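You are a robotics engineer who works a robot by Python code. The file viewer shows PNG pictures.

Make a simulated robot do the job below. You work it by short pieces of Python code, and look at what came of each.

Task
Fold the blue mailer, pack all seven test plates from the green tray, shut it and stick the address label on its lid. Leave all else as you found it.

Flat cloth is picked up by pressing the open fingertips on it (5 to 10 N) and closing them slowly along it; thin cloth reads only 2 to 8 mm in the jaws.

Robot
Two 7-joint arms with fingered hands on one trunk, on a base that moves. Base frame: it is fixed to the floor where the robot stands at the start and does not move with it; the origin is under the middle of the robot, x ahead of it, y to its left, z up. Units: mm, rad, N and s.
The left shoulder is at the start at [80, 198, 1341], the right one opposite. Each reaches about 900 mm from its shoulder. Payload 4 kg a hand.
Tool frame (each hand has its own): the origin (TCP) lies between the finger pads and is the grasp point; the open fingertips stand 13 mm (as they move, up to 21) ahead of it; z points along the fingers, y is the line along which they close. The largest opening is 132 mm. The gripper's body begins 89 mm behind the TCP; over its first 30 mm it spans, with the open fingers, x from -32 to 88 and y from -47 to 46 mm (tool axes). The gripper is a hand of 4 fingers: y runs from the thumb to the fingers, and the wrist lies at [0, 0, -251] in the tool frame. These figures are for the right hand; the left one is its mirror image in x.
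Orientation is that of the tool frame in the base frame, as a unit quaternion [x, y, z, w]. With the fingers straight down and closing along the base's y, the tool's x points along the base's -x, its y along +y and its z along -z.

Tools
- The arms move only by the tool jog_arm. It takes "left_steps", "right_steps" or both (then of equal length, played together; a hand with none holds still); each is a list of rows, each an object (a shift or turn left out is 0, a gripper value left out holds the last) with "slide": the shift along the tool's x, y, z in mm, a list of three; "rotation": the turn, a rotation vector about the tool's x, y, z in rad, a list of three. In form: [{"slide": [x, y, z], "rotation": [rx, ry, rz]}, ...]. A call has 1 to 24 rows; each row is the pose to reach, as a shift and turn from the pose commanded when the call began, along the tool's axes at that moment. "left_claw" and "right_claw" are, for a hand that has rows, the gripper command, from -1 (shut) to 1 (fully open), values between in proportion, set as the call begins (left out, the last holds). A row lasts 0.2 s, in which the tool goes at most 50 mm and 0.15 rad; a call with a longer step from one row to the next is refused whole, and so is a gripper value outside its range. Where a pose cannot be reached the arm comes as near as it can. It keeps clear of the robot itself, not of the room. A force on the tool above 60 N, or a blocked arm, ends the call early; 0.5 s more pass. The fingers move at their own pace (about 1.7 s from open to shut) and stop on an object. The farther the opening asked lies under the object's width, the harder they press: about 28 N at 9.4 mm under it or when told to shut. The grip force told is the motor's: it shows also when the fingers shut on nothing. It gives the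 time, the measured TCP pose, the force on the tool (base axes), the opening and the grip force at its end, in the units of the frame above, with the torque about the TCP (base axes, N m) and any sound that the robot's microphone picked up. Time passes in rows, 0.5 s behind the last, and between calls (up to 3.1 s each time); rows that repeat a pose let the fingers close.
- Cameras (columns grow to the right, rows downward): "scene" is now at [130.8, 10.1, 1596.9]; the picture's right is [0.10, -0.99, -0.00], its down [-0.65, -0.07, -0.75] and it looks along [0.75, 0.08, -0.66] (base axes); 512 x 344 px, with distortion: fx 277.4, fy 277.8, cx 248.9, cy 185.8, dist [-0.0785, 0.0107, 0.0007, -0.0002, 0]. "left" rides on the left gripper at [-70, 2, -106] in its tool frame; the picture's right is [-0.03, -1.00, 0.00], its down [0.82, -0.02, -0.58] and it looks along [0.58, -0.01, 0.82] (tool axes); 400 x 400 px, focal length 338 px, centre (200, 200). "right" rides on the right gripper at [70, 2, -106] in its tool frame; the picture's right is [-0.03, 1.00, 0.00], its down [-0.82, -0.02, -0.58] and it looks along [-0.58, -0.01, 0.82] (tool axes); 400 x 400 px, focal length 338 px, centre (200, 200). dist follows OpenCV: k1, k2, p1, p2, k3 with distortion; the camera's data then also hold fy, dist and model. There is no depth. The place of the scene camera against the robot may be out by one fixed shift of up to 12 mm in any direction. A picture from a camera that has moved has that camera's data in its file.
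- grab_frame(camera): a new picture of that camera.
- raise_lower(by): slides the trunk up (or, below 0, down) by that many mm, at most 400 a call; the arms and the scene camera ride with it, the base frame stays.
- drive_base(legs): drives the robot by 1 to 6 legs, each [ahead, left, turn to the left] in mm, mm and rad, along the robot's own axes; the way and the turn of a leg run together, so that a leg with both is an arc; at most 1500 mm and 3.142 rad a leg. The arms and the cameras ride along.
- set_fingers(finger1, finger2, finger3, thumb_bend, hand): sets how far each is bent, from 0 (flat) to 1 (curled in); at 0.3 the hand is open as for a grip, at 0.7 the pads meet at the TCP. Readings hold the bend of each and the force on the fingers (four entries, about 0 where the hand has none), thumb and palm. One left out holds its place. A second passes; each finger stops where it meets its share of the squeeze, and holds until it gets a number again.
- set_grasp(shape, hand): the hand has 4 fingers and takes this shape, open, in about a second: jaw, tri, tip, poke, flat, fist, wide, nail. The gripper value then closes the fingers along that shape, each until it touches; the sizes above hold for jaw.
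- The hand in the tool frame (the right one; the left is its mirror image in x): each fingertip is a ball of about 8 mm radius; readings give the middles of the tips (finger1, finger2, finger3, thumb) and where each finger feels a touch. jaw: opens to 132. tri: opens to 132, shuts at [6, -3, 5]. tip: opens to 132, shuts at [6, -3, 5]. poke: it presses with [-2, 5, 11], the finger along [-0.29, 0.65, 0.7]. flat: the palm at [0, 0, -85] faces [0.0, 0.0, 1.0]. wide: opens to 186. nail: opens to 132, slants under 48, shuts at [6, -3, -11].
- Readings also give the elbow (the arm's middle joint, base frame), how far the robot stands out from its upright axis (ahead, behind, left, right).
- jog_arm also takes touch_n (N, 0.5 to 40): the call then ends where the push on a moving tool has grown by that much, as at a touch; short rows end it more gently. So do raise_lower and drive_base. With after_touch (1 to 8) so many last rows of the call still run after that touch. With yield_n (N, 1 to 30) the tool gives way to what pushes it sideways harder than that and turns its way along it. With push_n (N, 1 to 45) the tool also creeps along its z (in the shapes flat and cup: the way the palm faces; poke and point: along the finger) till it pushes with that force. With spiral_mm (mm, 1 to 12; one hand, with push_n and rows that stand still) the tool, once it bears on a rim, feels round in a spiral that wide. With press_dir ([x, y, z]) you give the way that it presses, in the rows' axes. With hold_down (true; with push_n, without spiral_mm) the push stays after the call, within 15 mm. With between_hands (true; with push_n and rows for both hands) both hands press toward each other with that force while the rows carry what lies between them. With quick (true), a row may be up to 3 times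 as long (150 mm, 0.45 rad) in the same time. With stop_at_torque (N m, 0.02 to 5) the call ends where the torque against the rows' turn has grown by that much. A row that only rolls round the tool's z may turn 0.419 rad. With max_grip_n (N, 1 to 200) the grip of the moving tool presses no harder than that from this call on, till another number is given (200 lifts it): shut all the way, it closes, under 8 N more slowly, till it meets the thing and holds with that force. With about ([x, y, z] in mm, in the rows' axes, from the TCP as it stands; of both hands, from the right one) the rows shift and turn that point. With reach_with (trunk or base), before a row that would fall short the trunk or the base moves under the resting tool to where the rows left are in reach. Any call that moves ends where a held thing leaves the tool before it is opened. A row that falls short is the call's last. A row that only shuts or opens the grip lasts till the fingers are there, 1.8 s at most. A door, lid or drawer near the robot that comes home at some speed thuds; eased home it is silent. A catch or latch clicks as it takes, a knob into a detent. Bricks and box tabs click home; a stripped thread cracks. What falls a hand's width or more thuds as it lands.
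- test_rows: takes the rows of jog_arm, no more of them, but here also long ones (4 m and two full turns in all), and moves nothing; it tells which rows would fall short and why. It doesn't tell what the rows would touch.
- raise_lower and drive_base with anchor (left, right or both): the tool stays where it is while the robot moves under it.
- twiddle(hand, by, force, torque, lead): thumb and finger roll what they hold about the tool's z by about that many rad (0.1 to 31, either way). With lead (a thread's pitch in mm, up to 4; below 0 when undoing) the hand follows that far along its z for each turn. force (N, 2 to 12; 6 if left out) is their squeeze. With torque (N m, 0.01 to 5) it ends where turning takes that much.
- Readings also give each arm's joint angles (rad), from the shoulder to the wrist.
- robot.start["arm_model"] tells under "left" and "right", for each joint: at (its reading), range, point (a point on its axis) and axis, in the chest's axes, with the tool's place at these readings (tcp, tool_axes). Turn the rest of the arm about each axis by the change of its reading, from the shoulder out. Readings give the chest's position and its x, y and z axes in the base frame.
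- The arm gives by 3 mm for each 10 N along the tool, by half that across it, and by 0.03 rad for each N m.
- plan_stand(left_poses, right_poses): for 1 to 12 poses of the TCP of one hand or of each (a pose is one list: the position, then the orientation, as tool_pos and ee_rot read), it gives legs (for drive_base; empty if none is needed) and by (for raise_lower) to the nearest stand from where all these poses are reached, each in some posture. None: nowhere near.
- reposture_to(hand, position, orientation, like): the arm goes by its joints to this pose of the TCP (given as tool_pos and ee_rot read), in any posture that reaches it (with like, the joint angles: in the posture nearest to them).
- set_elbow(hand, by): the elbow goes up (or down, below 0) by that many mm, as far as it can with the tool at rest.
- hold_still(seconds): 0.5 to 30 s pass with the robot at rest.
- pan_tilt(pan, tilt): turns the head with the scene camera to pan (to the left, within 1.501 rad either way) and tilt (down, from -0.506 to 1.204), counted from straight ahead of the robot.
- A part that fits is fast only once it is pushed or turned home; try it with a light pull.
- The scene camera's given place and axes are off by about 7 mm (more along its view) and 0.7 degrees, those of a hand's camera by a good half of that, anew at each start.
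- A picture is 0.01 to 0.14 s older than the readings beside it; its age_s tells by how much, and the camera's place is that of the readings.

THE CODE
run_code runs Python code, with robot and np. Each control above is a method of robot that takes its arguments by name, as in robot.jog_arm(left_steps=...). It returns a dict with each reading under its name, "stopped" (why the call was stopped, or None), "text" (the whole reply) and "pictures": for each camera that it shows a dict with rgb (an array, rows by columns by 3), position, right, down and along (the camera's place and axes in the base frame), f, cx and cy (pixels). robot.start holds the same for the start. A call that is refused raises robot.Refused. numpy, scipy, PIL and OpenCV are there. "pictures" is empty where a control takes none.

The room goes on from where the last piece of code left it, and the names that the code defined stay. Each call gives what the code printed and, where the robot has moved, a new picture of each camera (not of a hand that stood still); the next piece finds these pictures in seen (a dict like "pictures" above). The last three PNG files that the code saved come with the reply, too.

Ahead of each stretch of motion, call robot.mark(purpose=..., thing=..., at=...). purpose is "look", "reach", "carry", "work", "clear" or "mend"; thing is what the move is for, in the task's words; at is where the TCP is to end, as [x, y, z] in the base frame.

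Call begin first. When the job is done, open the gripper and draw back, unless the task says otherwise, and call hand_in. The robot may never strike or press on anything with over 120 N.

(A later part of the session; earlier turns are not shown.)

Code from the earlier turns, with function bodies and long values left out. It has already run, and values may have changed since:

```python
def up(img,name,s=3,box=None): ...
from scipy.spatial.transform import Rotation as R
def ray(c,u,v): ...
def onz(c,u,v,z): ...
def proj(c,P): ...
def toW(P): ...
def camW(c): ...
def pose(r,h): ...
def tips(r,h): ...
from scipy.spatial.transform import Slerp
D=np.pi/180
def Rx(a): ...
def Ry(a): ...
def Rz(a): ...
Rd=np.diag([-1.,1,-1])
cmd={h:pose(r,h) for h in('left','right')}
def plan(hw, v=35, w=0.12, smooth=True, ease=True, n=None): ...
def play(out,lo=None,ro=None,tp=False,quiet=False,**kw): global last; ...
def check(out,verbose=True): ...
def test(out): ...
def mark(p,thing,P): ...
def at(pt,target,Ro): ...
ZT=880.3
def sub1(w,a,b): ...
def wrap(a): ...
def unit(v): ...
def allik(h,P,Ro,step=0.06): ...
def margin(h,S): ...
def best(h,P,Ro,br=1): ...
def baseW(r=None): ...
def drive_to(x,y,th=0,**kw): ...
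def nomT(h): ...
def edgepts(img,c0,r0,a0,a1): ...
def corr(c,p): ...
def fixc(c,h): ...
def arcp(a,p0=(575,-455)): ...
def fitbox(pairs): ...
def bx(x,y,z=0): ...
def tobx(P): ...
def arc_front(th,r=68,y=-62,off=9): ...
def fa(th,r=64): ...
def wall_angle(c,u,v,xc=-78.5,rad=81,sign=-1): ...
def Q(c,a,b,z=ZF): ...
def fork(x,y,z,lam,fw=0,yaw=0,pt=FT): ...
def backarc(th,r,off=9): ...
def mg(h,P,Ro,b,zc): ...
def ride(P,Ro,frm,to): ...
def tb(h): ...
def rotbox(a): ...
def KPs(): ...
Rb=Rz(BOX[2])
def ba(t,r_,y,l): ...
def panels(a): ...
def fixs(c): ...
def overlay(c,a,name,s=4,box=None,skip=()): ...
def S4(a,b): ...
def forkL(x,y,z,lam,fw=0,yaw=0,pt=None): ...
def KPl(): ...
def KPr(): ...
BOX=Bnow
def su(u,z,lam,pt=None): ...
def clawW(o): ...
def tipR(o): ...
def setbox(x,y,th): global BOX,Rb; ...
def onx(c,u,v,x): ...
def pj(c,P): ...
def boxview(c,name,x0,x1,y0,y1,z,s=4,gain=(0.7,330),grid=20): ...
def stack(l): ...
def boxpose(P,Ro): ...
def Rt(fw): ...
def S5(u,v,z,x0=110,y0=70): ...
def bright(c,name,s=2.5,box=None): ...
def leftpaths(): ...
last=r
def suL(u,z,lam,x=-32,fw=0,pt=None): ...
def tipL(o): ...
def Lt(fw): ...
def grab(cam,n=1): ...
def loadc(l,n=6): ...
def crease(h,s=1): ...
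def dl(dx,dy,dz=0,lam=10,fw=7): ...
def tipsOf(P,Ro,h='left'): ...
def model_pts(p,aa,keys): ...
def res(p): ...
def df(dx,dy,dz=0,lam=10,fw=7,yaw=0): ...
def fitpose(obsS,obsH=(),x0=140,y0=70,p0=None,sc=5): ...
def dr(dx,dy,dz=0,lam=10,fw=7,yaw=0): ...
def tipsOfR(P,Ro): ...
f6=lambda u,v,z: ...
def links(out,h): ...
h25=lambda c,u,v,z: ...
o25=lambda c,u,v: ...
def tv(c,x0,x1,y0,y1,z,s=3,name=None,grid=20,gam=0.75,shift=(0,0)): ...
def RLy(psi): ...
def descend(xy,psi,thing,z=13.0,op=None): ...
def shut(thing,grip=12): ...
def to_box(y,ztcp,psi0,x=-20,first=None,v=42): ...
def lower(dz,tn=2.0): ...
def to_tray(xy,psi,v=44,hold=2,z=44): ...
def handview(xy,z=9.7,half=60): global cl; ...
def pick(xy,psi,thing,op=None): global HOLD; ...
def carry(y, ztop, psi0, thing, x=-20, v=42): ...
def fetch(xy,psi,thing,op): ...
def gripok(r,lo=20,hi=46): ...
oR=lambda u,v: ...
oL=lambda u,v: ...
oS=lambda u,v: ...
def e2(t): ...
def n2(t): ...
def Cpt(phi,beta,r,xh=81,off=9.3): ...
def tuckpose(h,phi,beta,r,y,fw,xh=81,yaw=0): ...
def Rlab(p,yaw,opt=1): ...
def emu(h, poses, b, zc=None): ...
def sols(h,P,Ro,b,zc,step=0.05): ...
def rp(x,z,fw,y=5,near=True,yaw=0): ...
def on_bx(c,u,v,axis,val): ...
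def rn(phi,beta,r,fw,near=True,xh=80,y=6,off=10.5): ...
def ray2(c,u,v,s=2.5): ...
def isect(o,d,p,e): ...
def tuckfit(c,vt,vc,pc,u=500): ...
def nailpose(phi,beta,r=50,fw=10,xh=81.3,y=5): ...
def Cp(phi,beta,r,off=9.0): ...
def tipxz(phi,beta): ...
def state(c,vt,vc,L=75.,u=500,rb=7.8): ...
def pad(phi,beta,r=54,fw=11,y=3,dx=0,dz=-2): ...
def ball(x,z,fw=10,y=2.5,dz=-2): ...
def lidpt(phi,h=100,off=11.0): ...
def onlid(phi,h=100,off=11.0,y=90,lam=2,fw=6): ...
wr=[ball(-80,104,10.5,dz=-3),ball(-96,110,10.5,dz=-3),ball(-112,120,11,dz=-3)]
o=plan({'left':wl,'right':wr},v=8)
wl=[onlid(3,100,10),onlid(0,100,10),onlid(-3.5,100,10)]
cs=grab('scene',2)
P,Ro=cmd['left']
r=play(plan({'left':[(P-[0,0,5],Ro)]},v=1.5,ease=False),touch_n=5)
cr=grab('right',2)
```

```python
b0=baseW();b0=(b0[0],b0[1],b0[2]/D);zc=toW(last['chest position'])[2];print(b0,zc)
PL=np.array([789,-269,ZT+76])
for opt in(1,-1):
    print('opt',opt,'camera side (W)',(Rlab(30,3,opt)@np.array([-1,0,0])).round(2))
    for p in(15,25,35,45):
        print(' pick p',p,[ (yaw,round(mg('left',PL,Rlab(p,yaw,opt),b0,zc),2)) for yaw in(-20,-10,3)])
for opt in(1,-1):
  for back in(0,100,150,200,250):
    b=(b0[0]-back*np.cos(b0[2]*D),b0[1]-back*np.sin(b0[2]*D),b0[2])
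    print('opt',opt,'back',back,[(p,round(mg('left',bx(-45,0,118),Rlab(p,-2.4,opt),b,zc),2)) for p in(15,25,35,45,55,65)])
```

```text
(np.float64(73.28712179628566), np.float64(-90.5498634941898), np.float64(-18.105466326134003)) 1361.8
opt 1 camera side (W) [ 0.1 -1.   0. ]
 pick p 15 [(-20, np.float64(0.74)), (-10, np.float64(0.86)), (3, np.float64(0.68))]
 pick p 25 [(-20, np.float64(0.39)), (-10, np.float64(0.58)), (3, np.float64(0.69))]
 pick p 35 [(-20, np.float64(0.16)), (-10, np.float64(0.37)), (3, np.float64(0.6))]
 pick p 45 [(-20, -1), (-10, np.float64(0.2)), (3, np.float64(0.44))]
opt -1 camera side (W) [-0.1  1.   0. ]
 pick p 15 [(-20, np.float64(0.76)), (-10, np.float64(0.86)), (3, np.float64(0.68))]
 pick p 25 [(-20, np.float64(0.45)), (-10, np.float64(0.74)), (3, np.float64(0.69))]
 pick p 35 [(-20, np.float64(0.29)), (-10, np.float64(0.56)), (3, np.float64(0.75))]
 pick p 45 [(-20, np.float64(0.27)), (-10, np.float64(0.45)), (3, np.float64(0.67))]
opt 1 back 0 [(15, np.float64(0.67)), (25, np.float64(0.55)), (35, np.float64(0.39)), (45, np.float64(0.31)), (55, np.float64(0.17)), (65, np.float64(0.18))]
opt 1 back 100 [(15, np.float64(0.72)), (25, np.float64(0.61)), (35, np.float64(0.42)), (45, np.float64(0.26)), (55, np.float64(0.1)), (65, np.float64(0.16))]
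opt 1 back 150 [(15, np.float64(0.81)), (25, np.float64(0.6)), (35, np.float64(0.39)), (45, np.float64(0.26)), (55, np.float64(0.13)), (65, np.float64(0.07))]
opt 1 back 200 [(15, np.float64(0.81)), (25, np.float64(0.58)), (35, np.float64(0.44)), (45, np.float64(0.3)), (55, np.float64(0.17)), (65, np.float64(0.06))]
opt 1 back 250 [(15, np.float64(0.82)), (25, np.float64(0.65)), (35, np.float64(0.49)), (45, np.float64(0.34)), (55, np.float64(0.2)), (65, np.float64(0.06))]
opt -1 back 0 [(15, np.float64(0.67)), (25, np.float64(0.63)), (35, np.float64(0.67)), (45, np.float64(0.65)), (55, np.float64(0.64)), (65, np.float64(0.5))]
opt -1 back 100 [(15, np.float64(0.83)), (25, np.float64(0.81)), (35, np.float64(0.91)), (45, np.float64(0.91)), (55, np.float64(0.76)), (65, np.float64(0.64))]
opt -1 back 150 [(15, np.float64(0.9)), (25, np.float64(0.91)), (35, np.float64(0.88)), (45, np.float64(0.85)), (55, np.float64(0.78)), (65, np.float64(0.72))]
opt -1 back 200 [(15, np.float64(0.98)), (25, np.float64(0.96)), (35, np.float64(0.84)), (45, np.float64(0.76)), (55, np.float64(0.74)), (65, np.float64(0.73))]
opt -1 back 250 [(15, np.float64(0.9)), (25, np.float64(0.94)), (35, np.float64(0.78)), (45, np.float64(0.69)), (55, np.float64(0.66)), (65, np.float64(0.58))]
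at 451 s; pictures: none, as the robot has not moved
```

```python
def Rside(fw,lean,yaw=90): return Rb@Ry(-fw)@Rx(lean)@Rz(yaw)@Rd
for yaw in (90,60,0):
  for lean in (0,10,20):
    print(yaw,lean,[(x,fw,float(round(mg('right',bx(x,0,95),Rside(fw,lean,yaw),b0,zc),2))) for x in(45,-45) for fw in(0,10)])
PRE=np.array([789,-269,ZT+76])+Rlab(30,3,-1)@np.array([0,0,-45])
P0,R0=cmd['left']
Rm_=lambda a,b,t: Slerp([0,1],R.from_matrix([a,b]))(t).as_matrix()
Rp=Rlab(30,3,-1)
wl=[(P0+[0,0,50],R0),(np.array([620,-120,ZT+175]),Rm_(R0,Rp,0.45)),(np.array([700,-240,ZT+150]),Rm_(R0,Rp,0.9)),(PRE,Rp)]
Pr,Rr=cmd['right'];Rk=Rside(5,20)
wr=[(Pr+[0,-10,15],Rr),(np.array([450,-320,ZT+150]),Rm_(Rr,Rk,0.45)),(np.array([500,-390,ZT+150]),Rm_(Rr,Rk,0.9)),(np.array([515,-400,ZT+150]),Rk)]
o=plan({'left':wl,'right':wr},v=40,w=0.13);check(o);test(o)
LL_=links(o,'left');LR_=links(o,'right')
for i in range(0,len(LL_),3): print(i,LL_[i][1:].round(0).tolist(),LR_[i][1:].round(0).tolist())
print(LL_[-1].round(0),LR_[-1].round(0))
```

```text
90 0 [(45, 0, 0.51), (45, 10, 0.57), (-45, 0, 0.27), (-45, 10, 0.42)]
90 10 [(45, 0, 0.45), (45, 10, 0.46), (-45, 0, 0.32), (-45, 10, 0.46)]
90 20 [(45, 0, 0.34), (45, 10, 0.24), (-45, 0, 0.34), (-45, 10, 0.34)]
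60 0 [(45, 0, 0.51), (45, 10, 0.57), (-45, 0, 0.27), (-45, 10, 0.42)]
60 10 [(45, 0, 0.45), (45, 10, 0.46), (-45, 0, 0.32), (-45, 10, 0.46)]
60 20 [(45, 0, 0.34), (45, 10, 0.24), (-45, 0, 0.34), (-45, 10, 0.34)]
0 0 [(45, 0, 0.51), (45, 10, 0.57), (-45, 0, 0.27), (-45, 10, 0.42)]
0 10 [(45, 0, 0.45), (45, 10, 0.46), (-45, 0, 0.32), (-45, 10, 0.46)]
0 20 [(45, 0, 0.34), (45, 10, 0.24), (-45, 0, 0.34), (-45, 10, 0.34)]
left 17 rows, worst ik 0.0 q end [-0.52, 0.21, 0.53, 0.98, 1.92, 1.27, 0.7]
right 17 rows, worst ik 0.2 q end [0.11, -0.13, 1.39, 0.72, 2.41, 2.67, -1.36]
every row is in reach
left fingertips at the last pose, as now bent (base frame): [[603.0, -48.0, 892.0], [569.0, -58.0, 892.0], [596.0, -156.0, 1070.0], [630.0, -145.0, 1070.0]]
right fingertips at the last pose, as now bent (base frame): [[385.0, 171.0, 1024.0], [418.0, 178.0, 1036.0], [453.0, -4.0, 1049.0], [420.0, -12.0, 1038.0]]
0 [[255.0, 63.0, 1090.0], [525.0, 3.0, 1224.0]] [[120.0, -289.0, 1081.0], [364.0, -193.0, 1240.0]]
3 [[263.0, 53.0, 1122.0], [509.0, -46.0, 1277.0]] [[112.0, -297.0, 1095.0], [365.0, -249.0, 1262.0]]
6 [[290.0, 16.0, 1122.0], [505.0, -137.0, 1280.0]] [[125.0, -306.0, 1110.0], [385.0, -335.0, 1272.0]]
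9 [[298.0, -12.0, 1112.0], [494.0, -204.0, 1251.0]] [[152.0, -321.0, 1128.0], [412.0, -400.0, 1270.0]]
12 [[300.0, -32.0, 1101.0], [489.0, -252.0, 1202.0]] [[186.0, -343.0, 1152.0], [449.0, -451.0, 1268.0]]
15 [[319.0, -50.0, 1096.0], [522.0, -279.0, 1124.0]] [[218.0, -361.0, 1175.0], [485.0, -482.0, 1266.0]]
[[ 210.   74. 1362.]
 [ 326.  -55. 1097.]
 [ 533. -283. 1105.]] [[  87. -302. 1362.]
 [ 223. -363. 1178.]
 [ 491. -485. 1266.]]
at 451 s; pictures: scene
```

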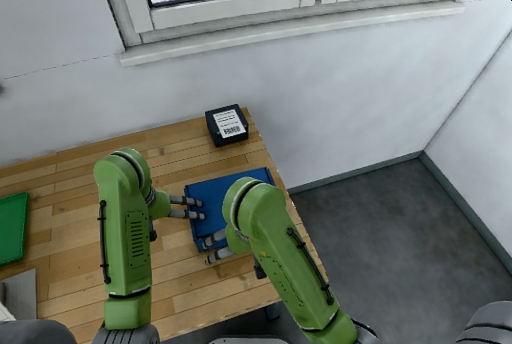

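```python
P0,R0=cmd['left']
mark('clear','blue mailer lid',P0+[0,0,45])
r=play(plan({'left':[(P0+[0,0,45],R0)]},v=15))
print(tb('left'))
cr=grab('right',2);bright(cr,'r.png',2);cs=grab('scene',2);bright(cs,'s.png',5,(150,130,310,280))
```

```text
left P [548.4 -10.2 995.4] dP [-0.9 -0.9 -1.6] dR0.008 F [-0.2  0.  -0.4] open 186.0 grip 0.2 ff [0.0, 0.1, 0.1, 0.0, 0.0, 0.0] q [0.09, -0.52, 1.18, 1.5, 1.89, 2.83, 0.49]
  > left joints allow a turn about the tool's z of: [3.84, -2.443]
  > stops so far: 3, the hardest at 63 N
[[-20.4, 88.3, 130.5], [15.0, 87.2, 133.8], [17.9, 291.6, 125.7], [-18.4, 291.6, 124.1]]
at 453 s; pictures: scene, left, r.png, s.png
```

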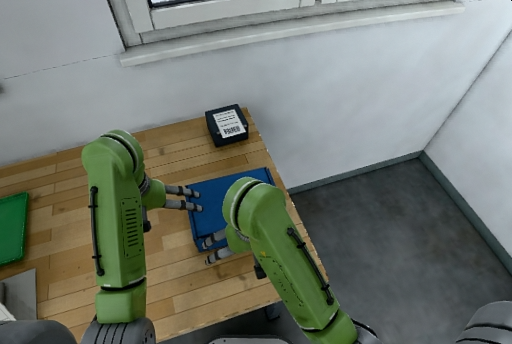

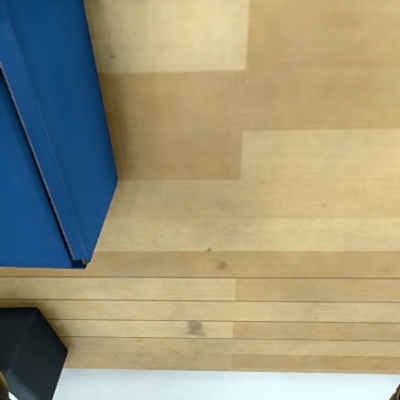

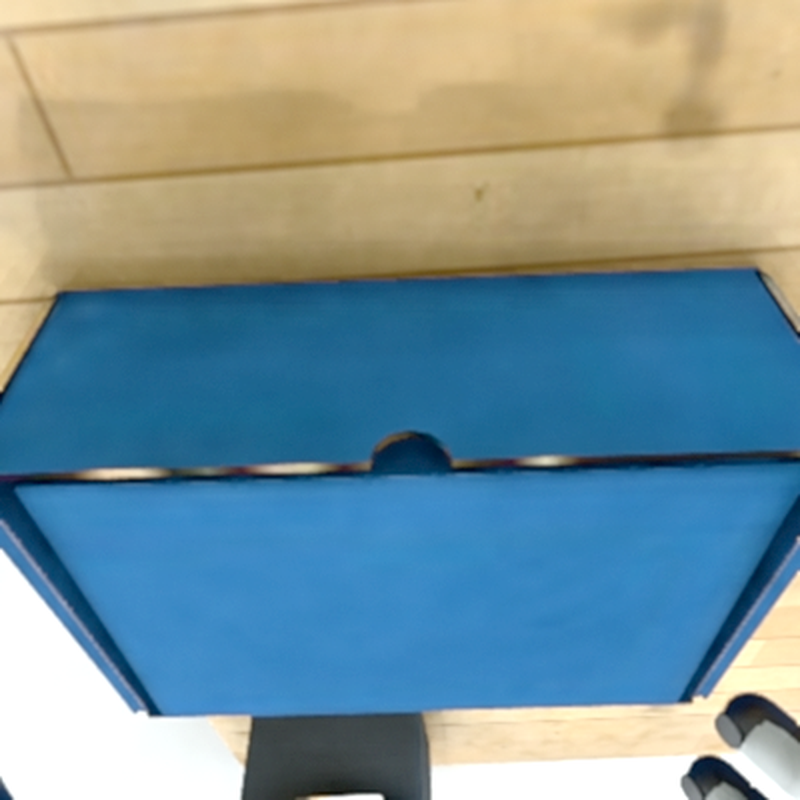

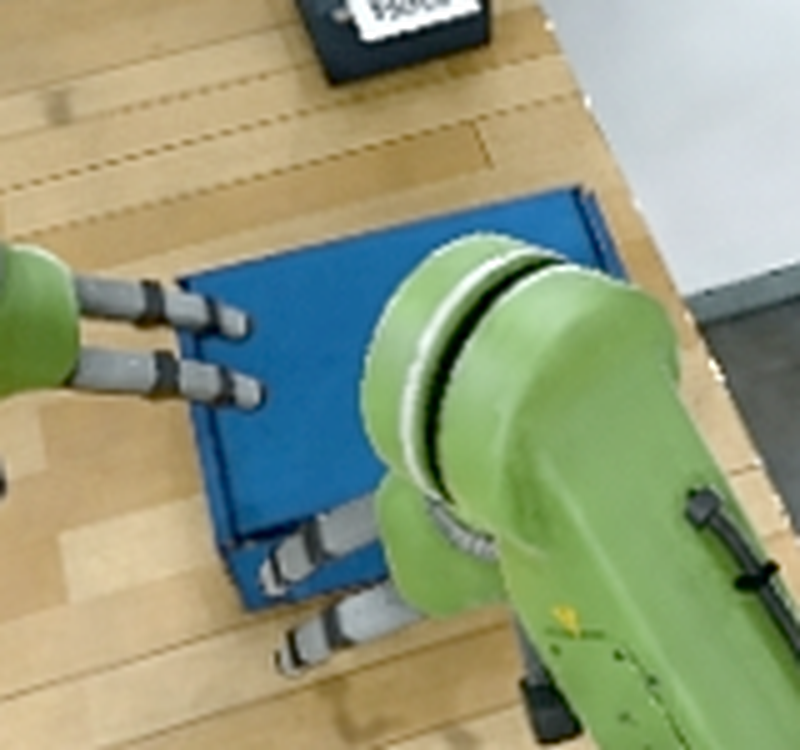

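```python
P0,R0=cmd['left'];Rp=Rlab(28,3,-1)
PRE=np.array([789,-269,ZT+76])+Rp@np.array([0,0,-42])
wl=[(np.array([580,-60,ZT+160]),Rm_(R0,Rp,0.15)),(np.array([635,-150,ZT+175]),Rm_(R0,Rp,0.5)),(np.array([700,-243,ZT+145]),Rm_(R0,Rp,0.92)),(PRE,Rp)]
Pr,Rr=cmd['right'];Rk=Rside(5,20)
wr=[(np.array([420,-260,ZT+140]),Rm_(Rr,Rk,0.15)),(np.array([455,-345,ZT+150]),Rm_(Rr,Rk,0.5)),(np.array([505,-393,ZT+150]),Rm_(Rr,Rk,0.92)),(np.array([515,-400,ZT+150]),Rk)]
o=plan({'left':wl,'right':wr},v=40,w=0.13);res=check(o);t=test(o)
LL_=links(o,'left');LR_=links(o,'right')
print([int(np.linalg.norm(a[2]-b[2])) for a,b in zip(LL_,LR_)])
if 'every row is in reach' in t['text']:
    mark('reach','address label',PRE)
    r=play(o,lo=clawW(40),ro=clawW(36))
    print(tips(r,'left').round(1)-[0,0,ZT])
    cl=grab('left',3);bright(cl,'l.png',2);cr=grab('right',2);bright(cr,'r.png',2);cs=grab('scene',3);bright(cs,'s.png',5,(150,90,310,250))
```

```text
left 16 rows, worst ik 0.1 q end [-0.52, 0.21, 0.5, 0.98, 1.89, 1.24, 0.75]
right 16 rows, worst ik 0.1 q end [0.11, -0.13, 1.38, 0.73, 2.4, 2.68, -1.37]
every row is in reach
left fingertips at the last pose, as now bent (base frame): [[605.0, -53.0, 888.0], [570.0, -63.0, 887.0], [595.0, -155.0, 1068.0], [629.0, -143.0, 1068.0]]
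right fingertips at the last pose, as now bent (base frame): [[385.0, 171.0, 1024.0], [418.0, 178.0, 1036.0], [453.0, -4.0, 1049.0], [420.0, -12.0, 1038.0]]
[253, 256, 252, 246, 238, 230, 222, 215, 209, 207, 209, 216, 227, 238, 256, 268]
left P [ 751.6 -270.8  971.4] dP [-0.4  0.1 -4.6] dR0.009 F [-0.1  0.1 -0.3] open 40.5 grip 0.0 ff [0.0, 0.0, 0.0, 0.0, 0.0, 0.0] q [-0.52, 0.21, 0.48, 0.98, 1.88, 1.23, 0.76]
right P [ 517.3 -402.9 1032. ] dP [ 2.3 -2.9  1.7] dR0.021 F [-0.  -0.1  0.5] open 35.3 grip 0.1 ff [0.0, 0.0, 0.1, 0.1, 0.0, 0.0] q [0.11, -0.11, 1.39, 0.69, 2.39, 2.69, -1.38]
  > left joints allow a turn about the tool's z of: [4.014, -2.269]
  > right joints allow a turn about the tool's z of: [4.363, -1.745]
  > stops so far: 3, the hardest at 63 N
[[ 741.4 -253.    64. ]
 [ 743.8 -289.7   64.3]
 [ 769.5 -287.6  113.7]
 [ 767.6 -252.1  113.5]]
at 457 s; pictures: scene, right, left, l.png, r.png, s.png
```

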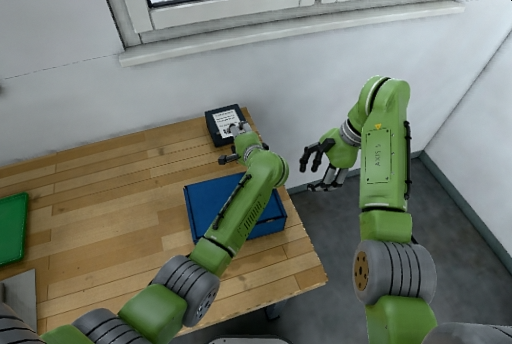

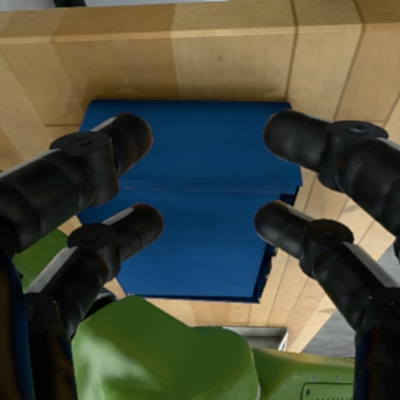

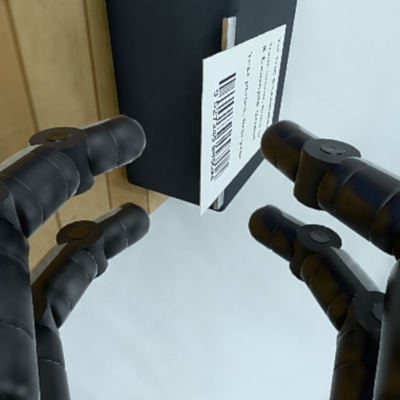

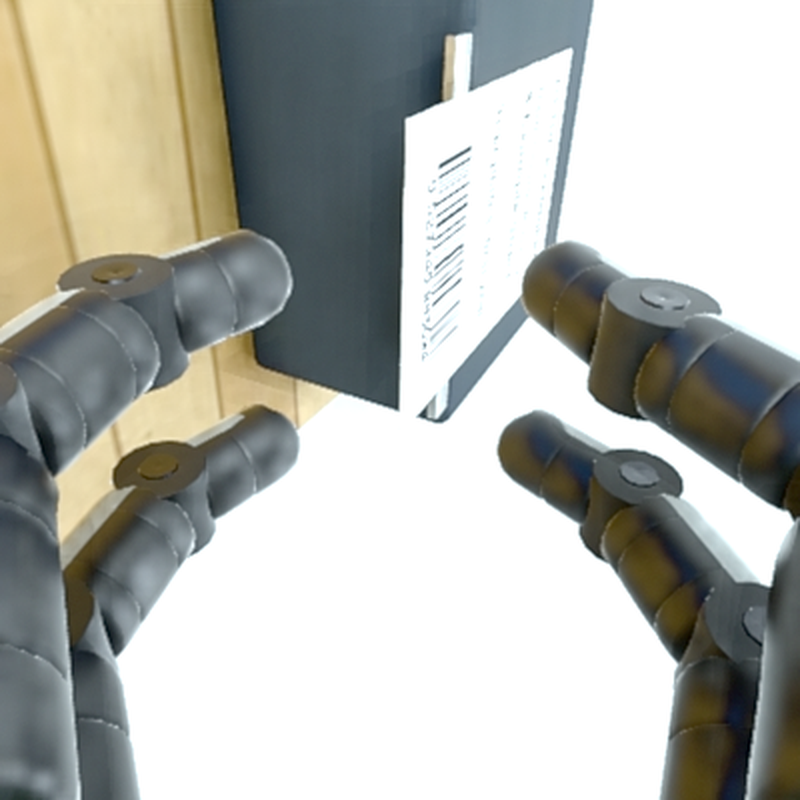

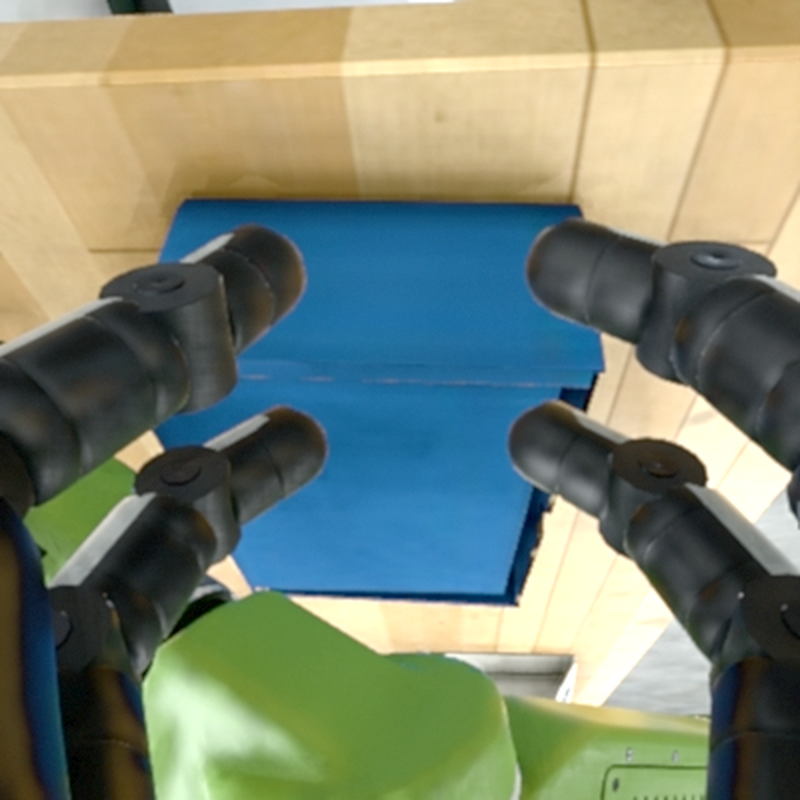

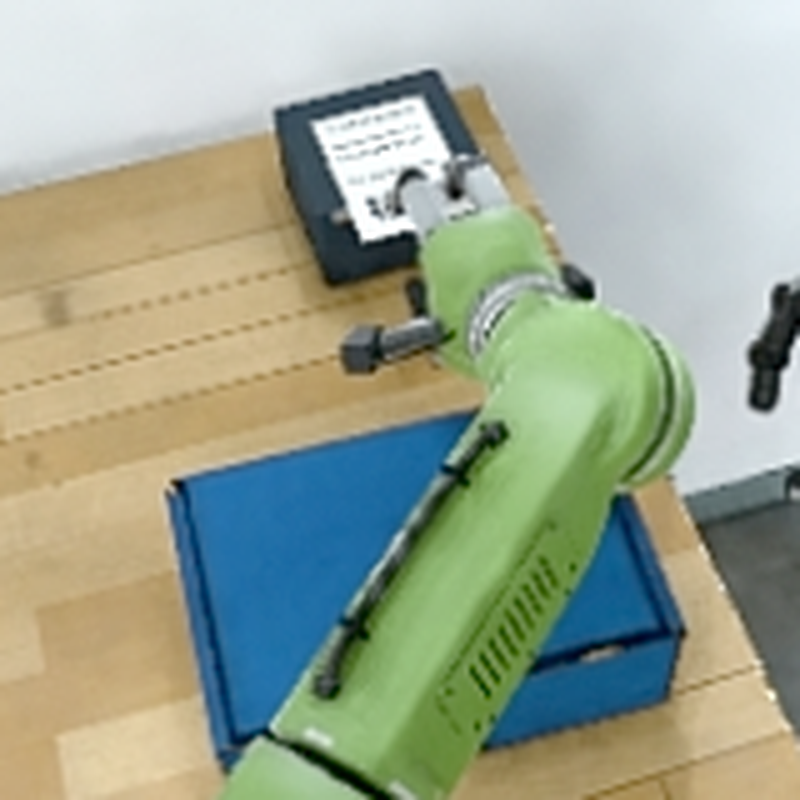

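```python
up(cl['rgb'],'l.png',5,(170,0,330,230))
c=fixc(camW(cl),'left');print(c['position']-[0,0,ZT])
LB=np.array([[780.5,-229.9,74],[786,-308,74],[895.8,-224.1,74],[901.6,-302.3,74]])+[0,0,ZT]
print(proj(c,LB).round(1))
for z in(72,74,76,78):
    print(z,[ (onz(c,u,v,ZT+z)[:2]).round(1).tolist() for u,v in((202.7,58.8),(200.3,213),(286.3,23.5))])
```

```text
[ 655.6 -208.2  136.5]
[[202.5  53.7]
 [200.7 214.3]
 [285.4  20.4]
 [269.7 134.6]]
72 [[784.9, -232.5], [789.7, -310.0], [907.3, -226.6]]
74 [[780.9, -231.8], [785.6, -306.9], [899.5, -226.0]]
76 [[776.9, -231.0], [781.4, -303.7], [891.7, -225.4]]
78 [[772.9, -230.3], [777.2, -300.6], [883.8, -224.9]]
at 457 s; pictures: l.png
```

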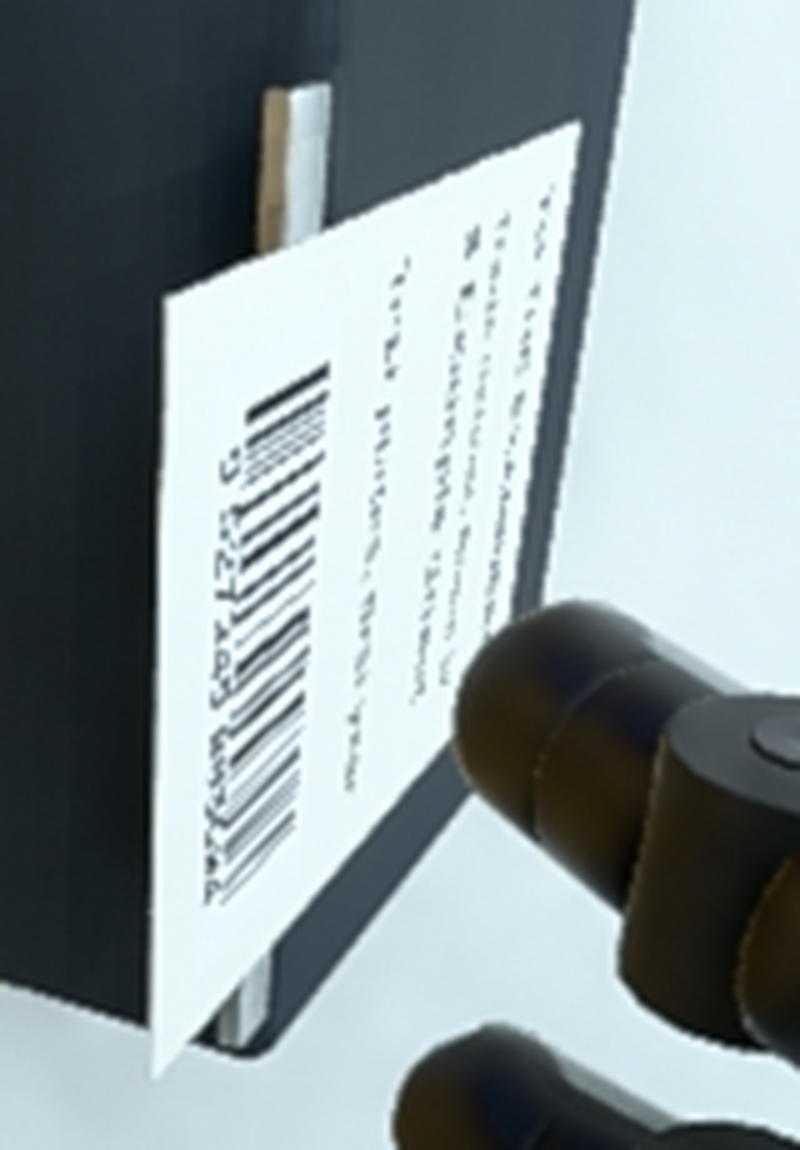

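```python
print('bar',onz(c,227.6,18,ZT+73)[:2].round(1),onz(c,236,17,ZT+73)[:2].round(1))
Rp=Rlab(25,3.3,-1)
PIN=np.array([796.5,-268.6,ZT+74.5])
Pt=PIN-Rp@np.array([0,0,5])+[0,0,3.5]
mark('reach','address label',Pt)
o=plan({'left':[(Pt,Rp)]},v=12,w=0.05);check(o)
r=play(o,lo=clawW(22))
T=tips(r,'left')-[0,0,ZT];print(T.round(1),T.mean(0).round(1))
cl=grab('left',3);bright(cl,'l.png',2)
c=fixc(camW(cl),'left')
```

```text
bar [ 804.8 -218.9] [ 814.2 -218.9]
left 5 rows, worst ik 0.2 q end [-0.47, 0.35, 0.37, 0.86, 1.84, 1.08, 0.91]
left P [ 790.9 -269.8  955.8] dP [-1.1 -1.  -4.6] dR0.014 F [-0.1 -0.5  1.1] open 19.9 grip 0.1 ff [0.1, 0.1, 0.0, 0.1, 0.1, 0.0] q [-0.47, 0.35, 0.36, 0.85, 1.82, 1.08, 0.92]
  > left joints allow a turn about the tool's z of: [4.189, -2.094]
  > stops so far: 3, the hardest at 63 N
[[ 787.4 -251.2   59. ]
 [ 789.4 -288.2   58.6]
 [ 802.7 -287.7   88.5]
 [ 802.  -250.9   90.6]] [ 795.4 -269.5   74.2]
at 459 s; pictures: scene, left, l.png
```

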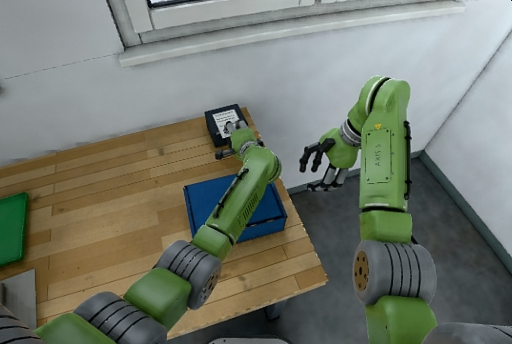

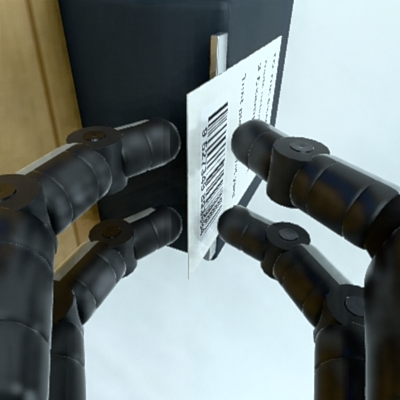

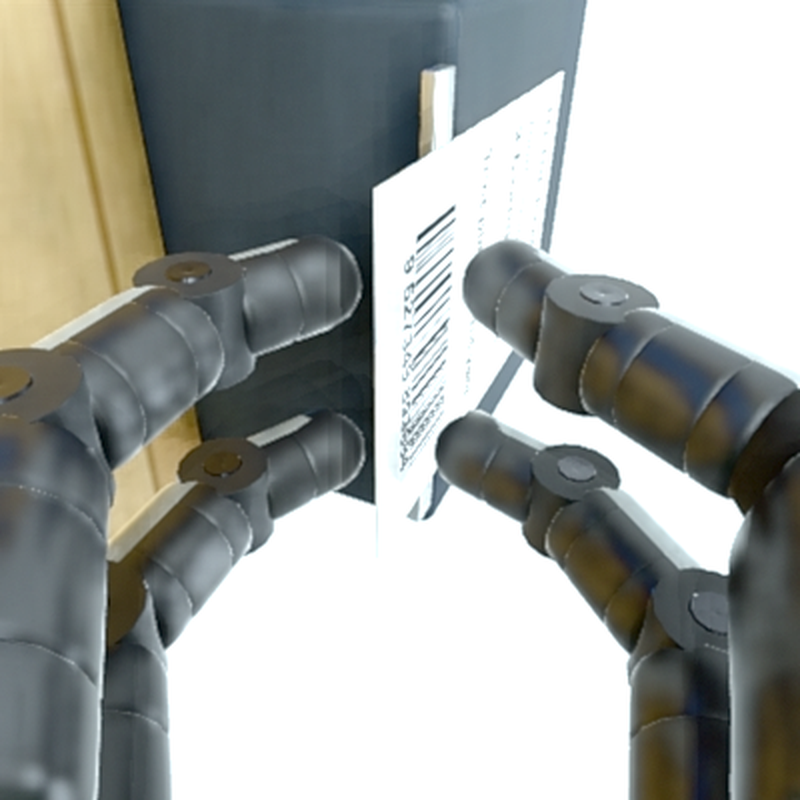

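```python
print([ (onz(c,u,v,ZT+74)[:2]).round(1).tolist() for u,v in((186.5,93.5),(188.5,279),(282,35.5))])
P,Ro=cmd['left']
mark('work','address label',P)
r=play({'left':[(P,Ro)]*3},lo=0,max_grip_n=10)
T=tips(r,'left')-[0,0,ZT];print(T.round(1),T.mean(0).round(1))
cl=grab('left',3);bright(cl,'l.png',2);up(cl['rgb'],'l2.png',4,(130,10,330,290))
```

```text
[[782.3, -231.0], [786.7, -308.4], [902.6, -225.8]]
left P [ 792.4 -269.6  957.4] dP [ 0.4 -0.7 -3. ] dR0.015 F [2.3 0.2 2. ] open 0.2 grip 9.6 ff [7.6, 7.3, 7.7, 0.0, 9.2, 0.1] q [-0.47, 0.36, 0.35, 0.85, 1.82, 1.08, 0.93]
  > left_touch: [[-17.6, 1.9, 1.4], [18.1, 0.9, 1.4], [18.0, -1.7, 7.1], [-18.0, -1.8, 7.1]]
  > left joints allow a turn about the tool's z of: [4.189, -2.094]
  > stops so far: 3, the hardest at 63 N
[[ 792.8 -251.4   70.3]
 [ 794.4 -287.8   70.3]
 [ 800.3 -287.6   81.5]
 [ 797.9 -251.7   80.9]] [ 796.4 -269.6   75.7]
at 460 s; pictures: scene, left, l.png, l2.png
```

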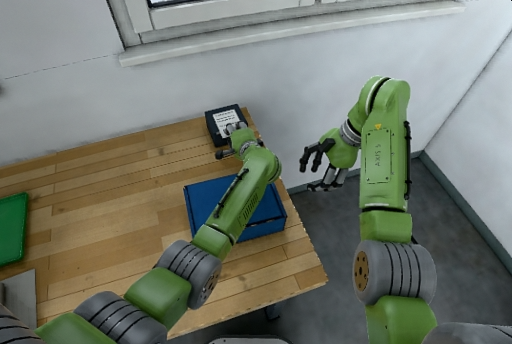

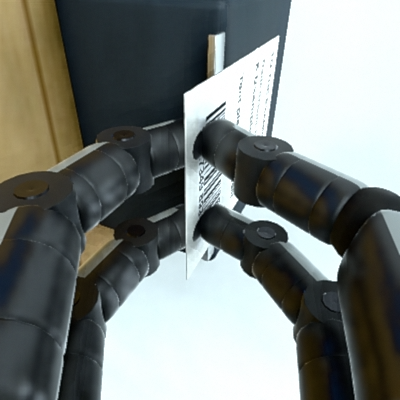

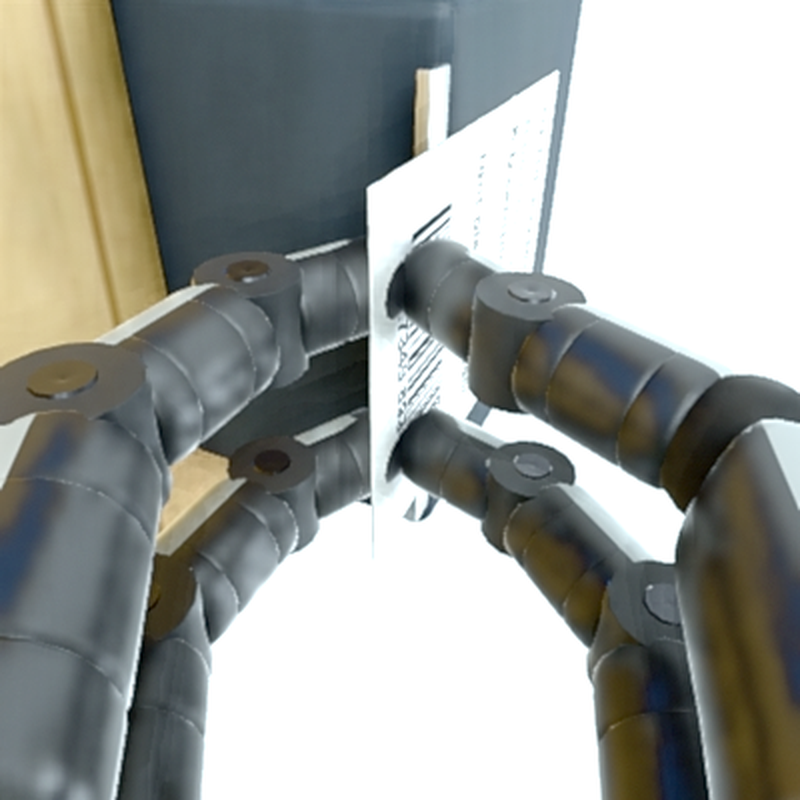

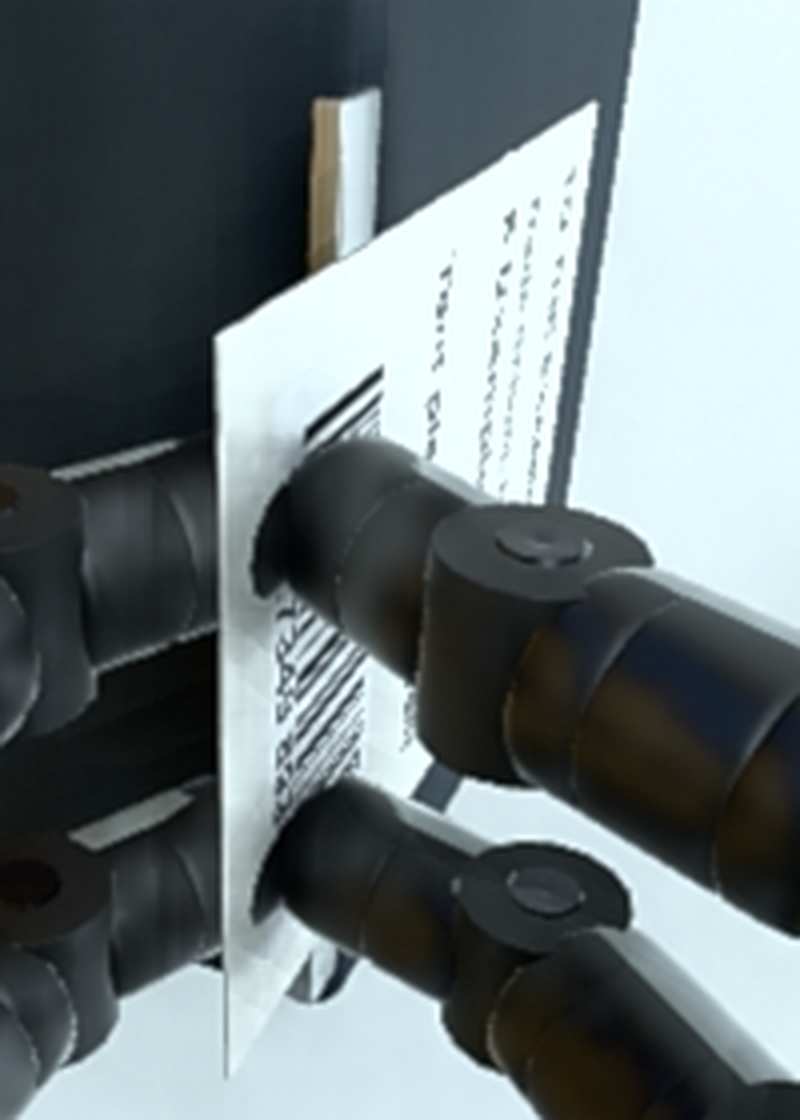

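```python
P,Ro=cmd['left']
Pt=P+np.array([-14,-0.8,12])
mark('work','address label',Pt)
r=play(plan({'left':[(Pt,Ro)]},v=3.5,ease=False),touch_n=12)
T=tips(r,'left')-[0,0,ZT];print(T.round(1),T.mean(0).round(1))
cl=grab('left',3);bright(cl,'l.png',2);cs=grab('scene',3);bright(cs,'s.png',5,(150,90,310,250))
```

```text
left P [ 777.5 -269.9  969. ] dP [-0.5 -0.3 -3.4] dR0.014 F [1.  0.4 0.5] open 0.2 grip 10.1 ff [7.6, 7.7, 7.6, 0.0, 8.2, 0.1] q [-0.5, 0.29, 0.41, 0.92, 1.82, 1.14, 0.87]
  > left_touch: [[-18.1, 1.4, 2.2], [17.8, 1.2, 3.3], [18.1, -1.1, 5.8], [-18.8, 0.0, 5.4]]
  > left joints allow a turn about the tool's z of: [4.189, -2.094]
  > stops so far: 3, the hardest at 63 N
[[ 777.9 -251.8   81.9]
 [ 779.5 -288.2   81.9]
 [ 785.9 -288.1   91.9]
 [ 783.  -251.4   92.9]] [ 781.5 -269.9   87.1]
at 463 s; pictures: scene, left, l.png, s.png
```

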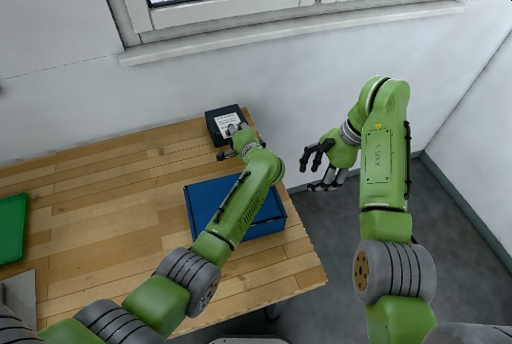

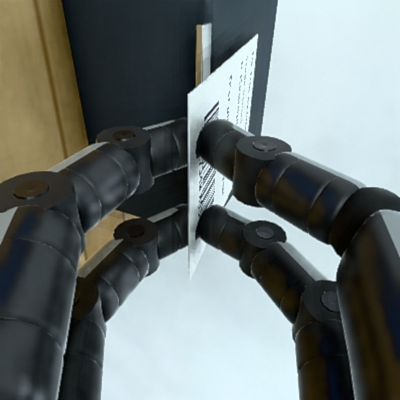

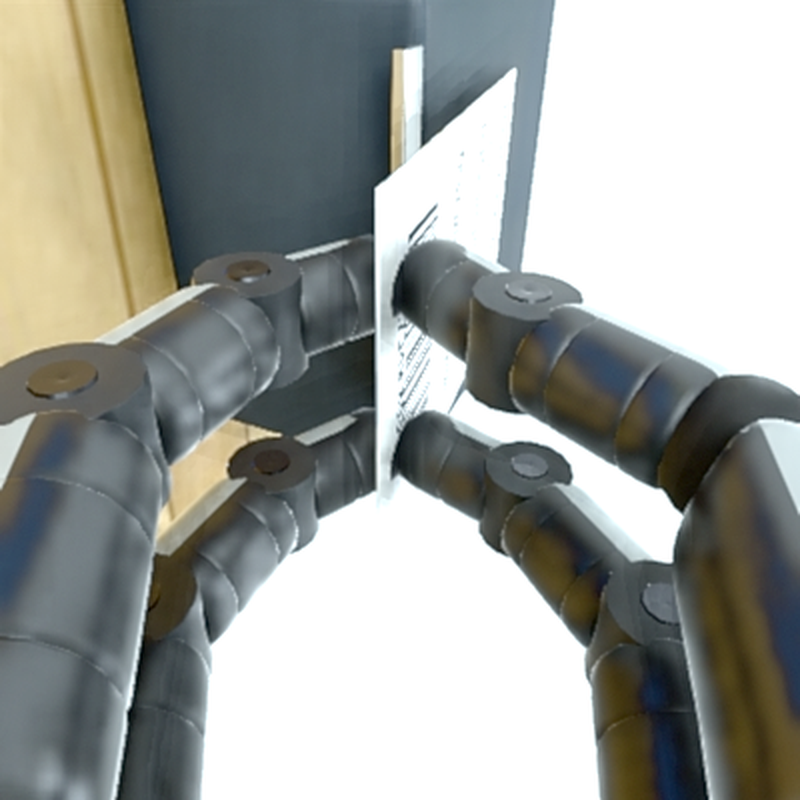

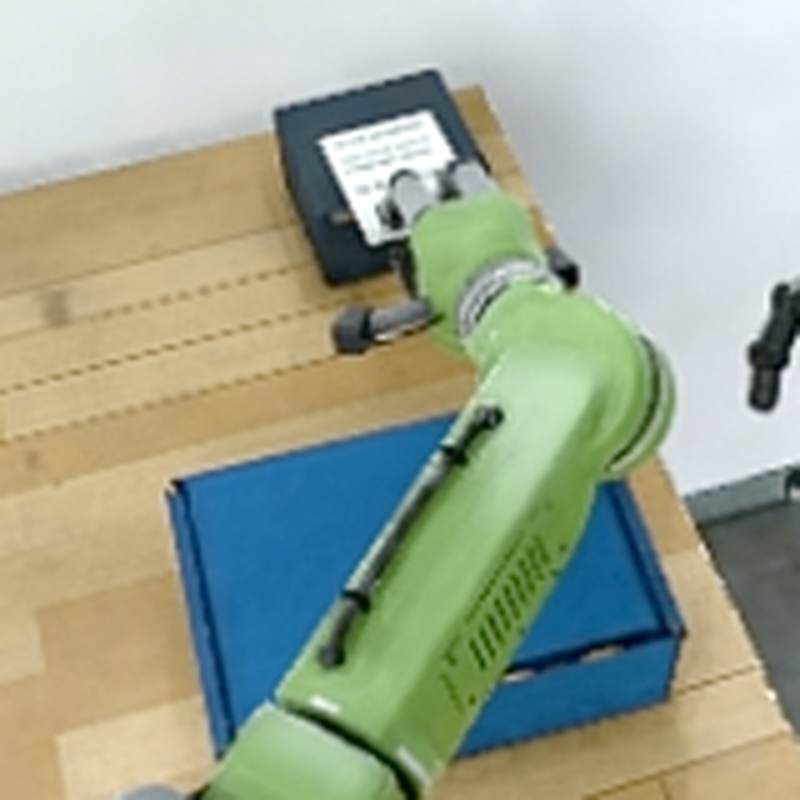

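```python
c=fixc(camW(cl),'left');P,Ro=pose(last,'left')
def ontool(c,u,v,x,h='left'):
    P,Ro=pose(last,h);o,d=ray(c,u,v);o=Ro.T@(o-P);d=Ro.T@d;return o+d*(x-o[0])/d[0]
print('DIP',ontool(c,124,135.5,-27).round(1),'PIP',ontool(c,31,189,-28).round(1),'up DIP',ontool(c,264,146,-27).round(1))
print('label near-left',ontool(c,188,94,-38).round(1),'far-left',ontool(c,257.5,34,-38).round(1),'near-right',ontool(c,190.5,277,38).round(1))
print(last['left_fingertips'])
def lowprof(p):
    # lower finger outline (x back, z) about the pinch point, at pitch p
    z=np.array([np.cos(p*D),-np.sin(p*D)]);y=-np.array([np.sin(p*D),np.cos(p*D)])
    return [(y*a+z*(b-4.5)).round(1).tolist() for a,b in((6.5,4.5),ontool(c,124,135.5,-27)[1:],ontool(c,31,189,-28)[1:])]
for p in(25,30,35,40,45): print(p,lowprof(p))
```

```text
DIP [-27.   24.  -14.3] PIP [-28.   38.1 -43.6] up DIP [-27.  -14.8 -19.6]
label near-left [-38.   6. -11.] far-left [-38.  -27.6  86.4] near-right [38.   4.9 -8. ]
[[-18.0, 5.8, 4.2], [18.4, 5.6, 3.6], [18.6, -6.2, 5.2], [-18.3, -6.3, 4.3]]
25 [[-2.7, -5.9], [-27.2, -13.8], [-59.7, -14.2]]
30 [[-3.2, -5.6], [-28.3, -11.4], [-60.7, -9.0]]
35 [[-3.7, -5.3], [-29.2, -8.9], [-61.3, -3.7]]
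40 [[-4.2, -5.0], [-29.8, -6.3], [-61.4, 1.7]]
45 [[-4.6, -4.6], [-30.3, -3.6], [-61.0, 7.0]]
at 463 s; pictures: none, as the robot has not moved
```

```python
def pinL(x,z,p,y=0,yaw=0): return at([0,0,4.5],bx(x,y,z),Rlab(p,BOX[2]+yaw,-1))
P,Ro=cmd['left']
for p in(20,25,32):
    wl=[(P+[-8,0,42],Ro),(np.array([700,-255,ZT+170]),Rlab(25,2,-1)),pinL(30,172,p),pinL(-30,160,p)]
    o=plan({'left':wl+[pinL(-36,114,p),pinL(-75,112,p),pinL(-110,130,p,y=20)]},v=35);print(p);check(o);test(o)
    print(links(o,'left')[-3].round(0).tolist())
```

```text
20
left 15 rows, worst ik 0.0 q end [-1.33, -0.72, 0.76, 1.74, 1.21, 2.06, 0.69]
every row is in reach
left fingertips at the last pose, as now bent (base frame): [[640.0, 225.0, 1001.0], [604.0, 218.0, 1001.0], [605.0, 213.0, 1011.0], [640.0, 221.0, 1012.0]]
[[210.0, 71.0, 1362.0], [206.0, 119.0, 1061.0], [230.0, -187.0, 1080.0]]
25
left 15 rows, worst ik 0.0 q end [-1.3, -0.75, 0.81, 1.77, 1.29, 2.07, 0.63]
every row is in reach
left fingertips at the last pose, as now bent (base frame): [[639.0, 226.0, 1001.0], [604.0, 219.0, 1001.0], [605.0, 213.0, 1011.0], [640.0, 221.0, 1012.0]]
[[210.0, 71.0, 1362.0], [205.0, 116.0, 1065.0], [239.0, -187.0, 1101.0]]
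32
left 15 rows, worst ik 0.0 q end [-1.24, -0.77, 0.88, 1.8, 1.4, 2.1, 0.54]
every row is in reach
left fingertips at the last pose, as now bent (base frame): [[639.0, 226.0, 1002.0], [604.0, 219.0, 1001.0], [605.0, 212.0, 1011.0], [640.0, 220.0, 1012.0]]
[[210.0, 71.0, 1362.0], [204.0, 110.0, 1069.0], [254.0, -188.0, 1128.0]]
at 463 s; pictures: scene
```

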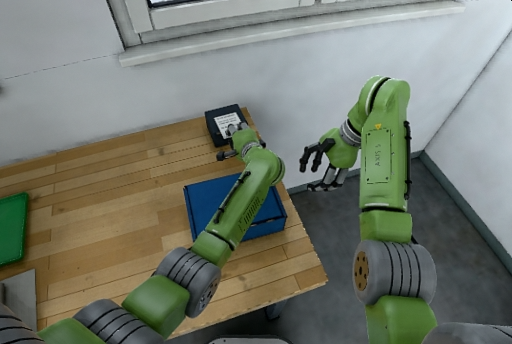

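```python
P,Ro=cmd['left']
wl=[(P+[-8,0,42],Ro),(np.array([700,-255,ZT+172]),Rlab(25,2,-1)),pinL(40,175,25),pinL(-30,160,25)]
o=plan({'left':wl},v=28);check(o)
mark('carry','address label',wl[-1][0])
r=play(o)
print(tb('left'))
cl=grab('left',3);bright(cl,'l.png',2);cr=grab('right',3);bright(cr,'r.png',2);cs=grab('scene',3);bright(cs,'s.png',5,(150,100,350,300))
```

```text
left 13 rows, worst ik 0.0 q end [-1.0, -0.62, 0.83, 1.74, 1.53, 1.78, 0.55]
left P [ 505.6 -198.  1037.6] dP [-0.9  0.2 -4.6] dR0.011 F [ 0.3 -0.2  0. ] open 0.2 grip 10.0 ff [7.6, 7.6, 7.5, 0.1, 7.7, 0.0] q [-1.0, -0.6, 0.81, 1.74, 1.52, 1.8, 0.54]
  > left_touch: [[-17.9, 0.9, 4.5], [17.4, -0.3, 3.3], [17.7, -0.7, 4.9], [-18.0, -0.2, 5.3]]
  > left joints allow a turn about the tool's z of: [3.84, -2.618]
  > stops so far: 3, the hardest at 63 N
[[-33.7, 18.2, 150.5], [-33.3, -17.8, 150.7], [-28.2, -18.1, 161.4], [-29.4, 18.4, 160.0]]
at 466 s; pictures: scene, left, l.png, r.png, s.png
```

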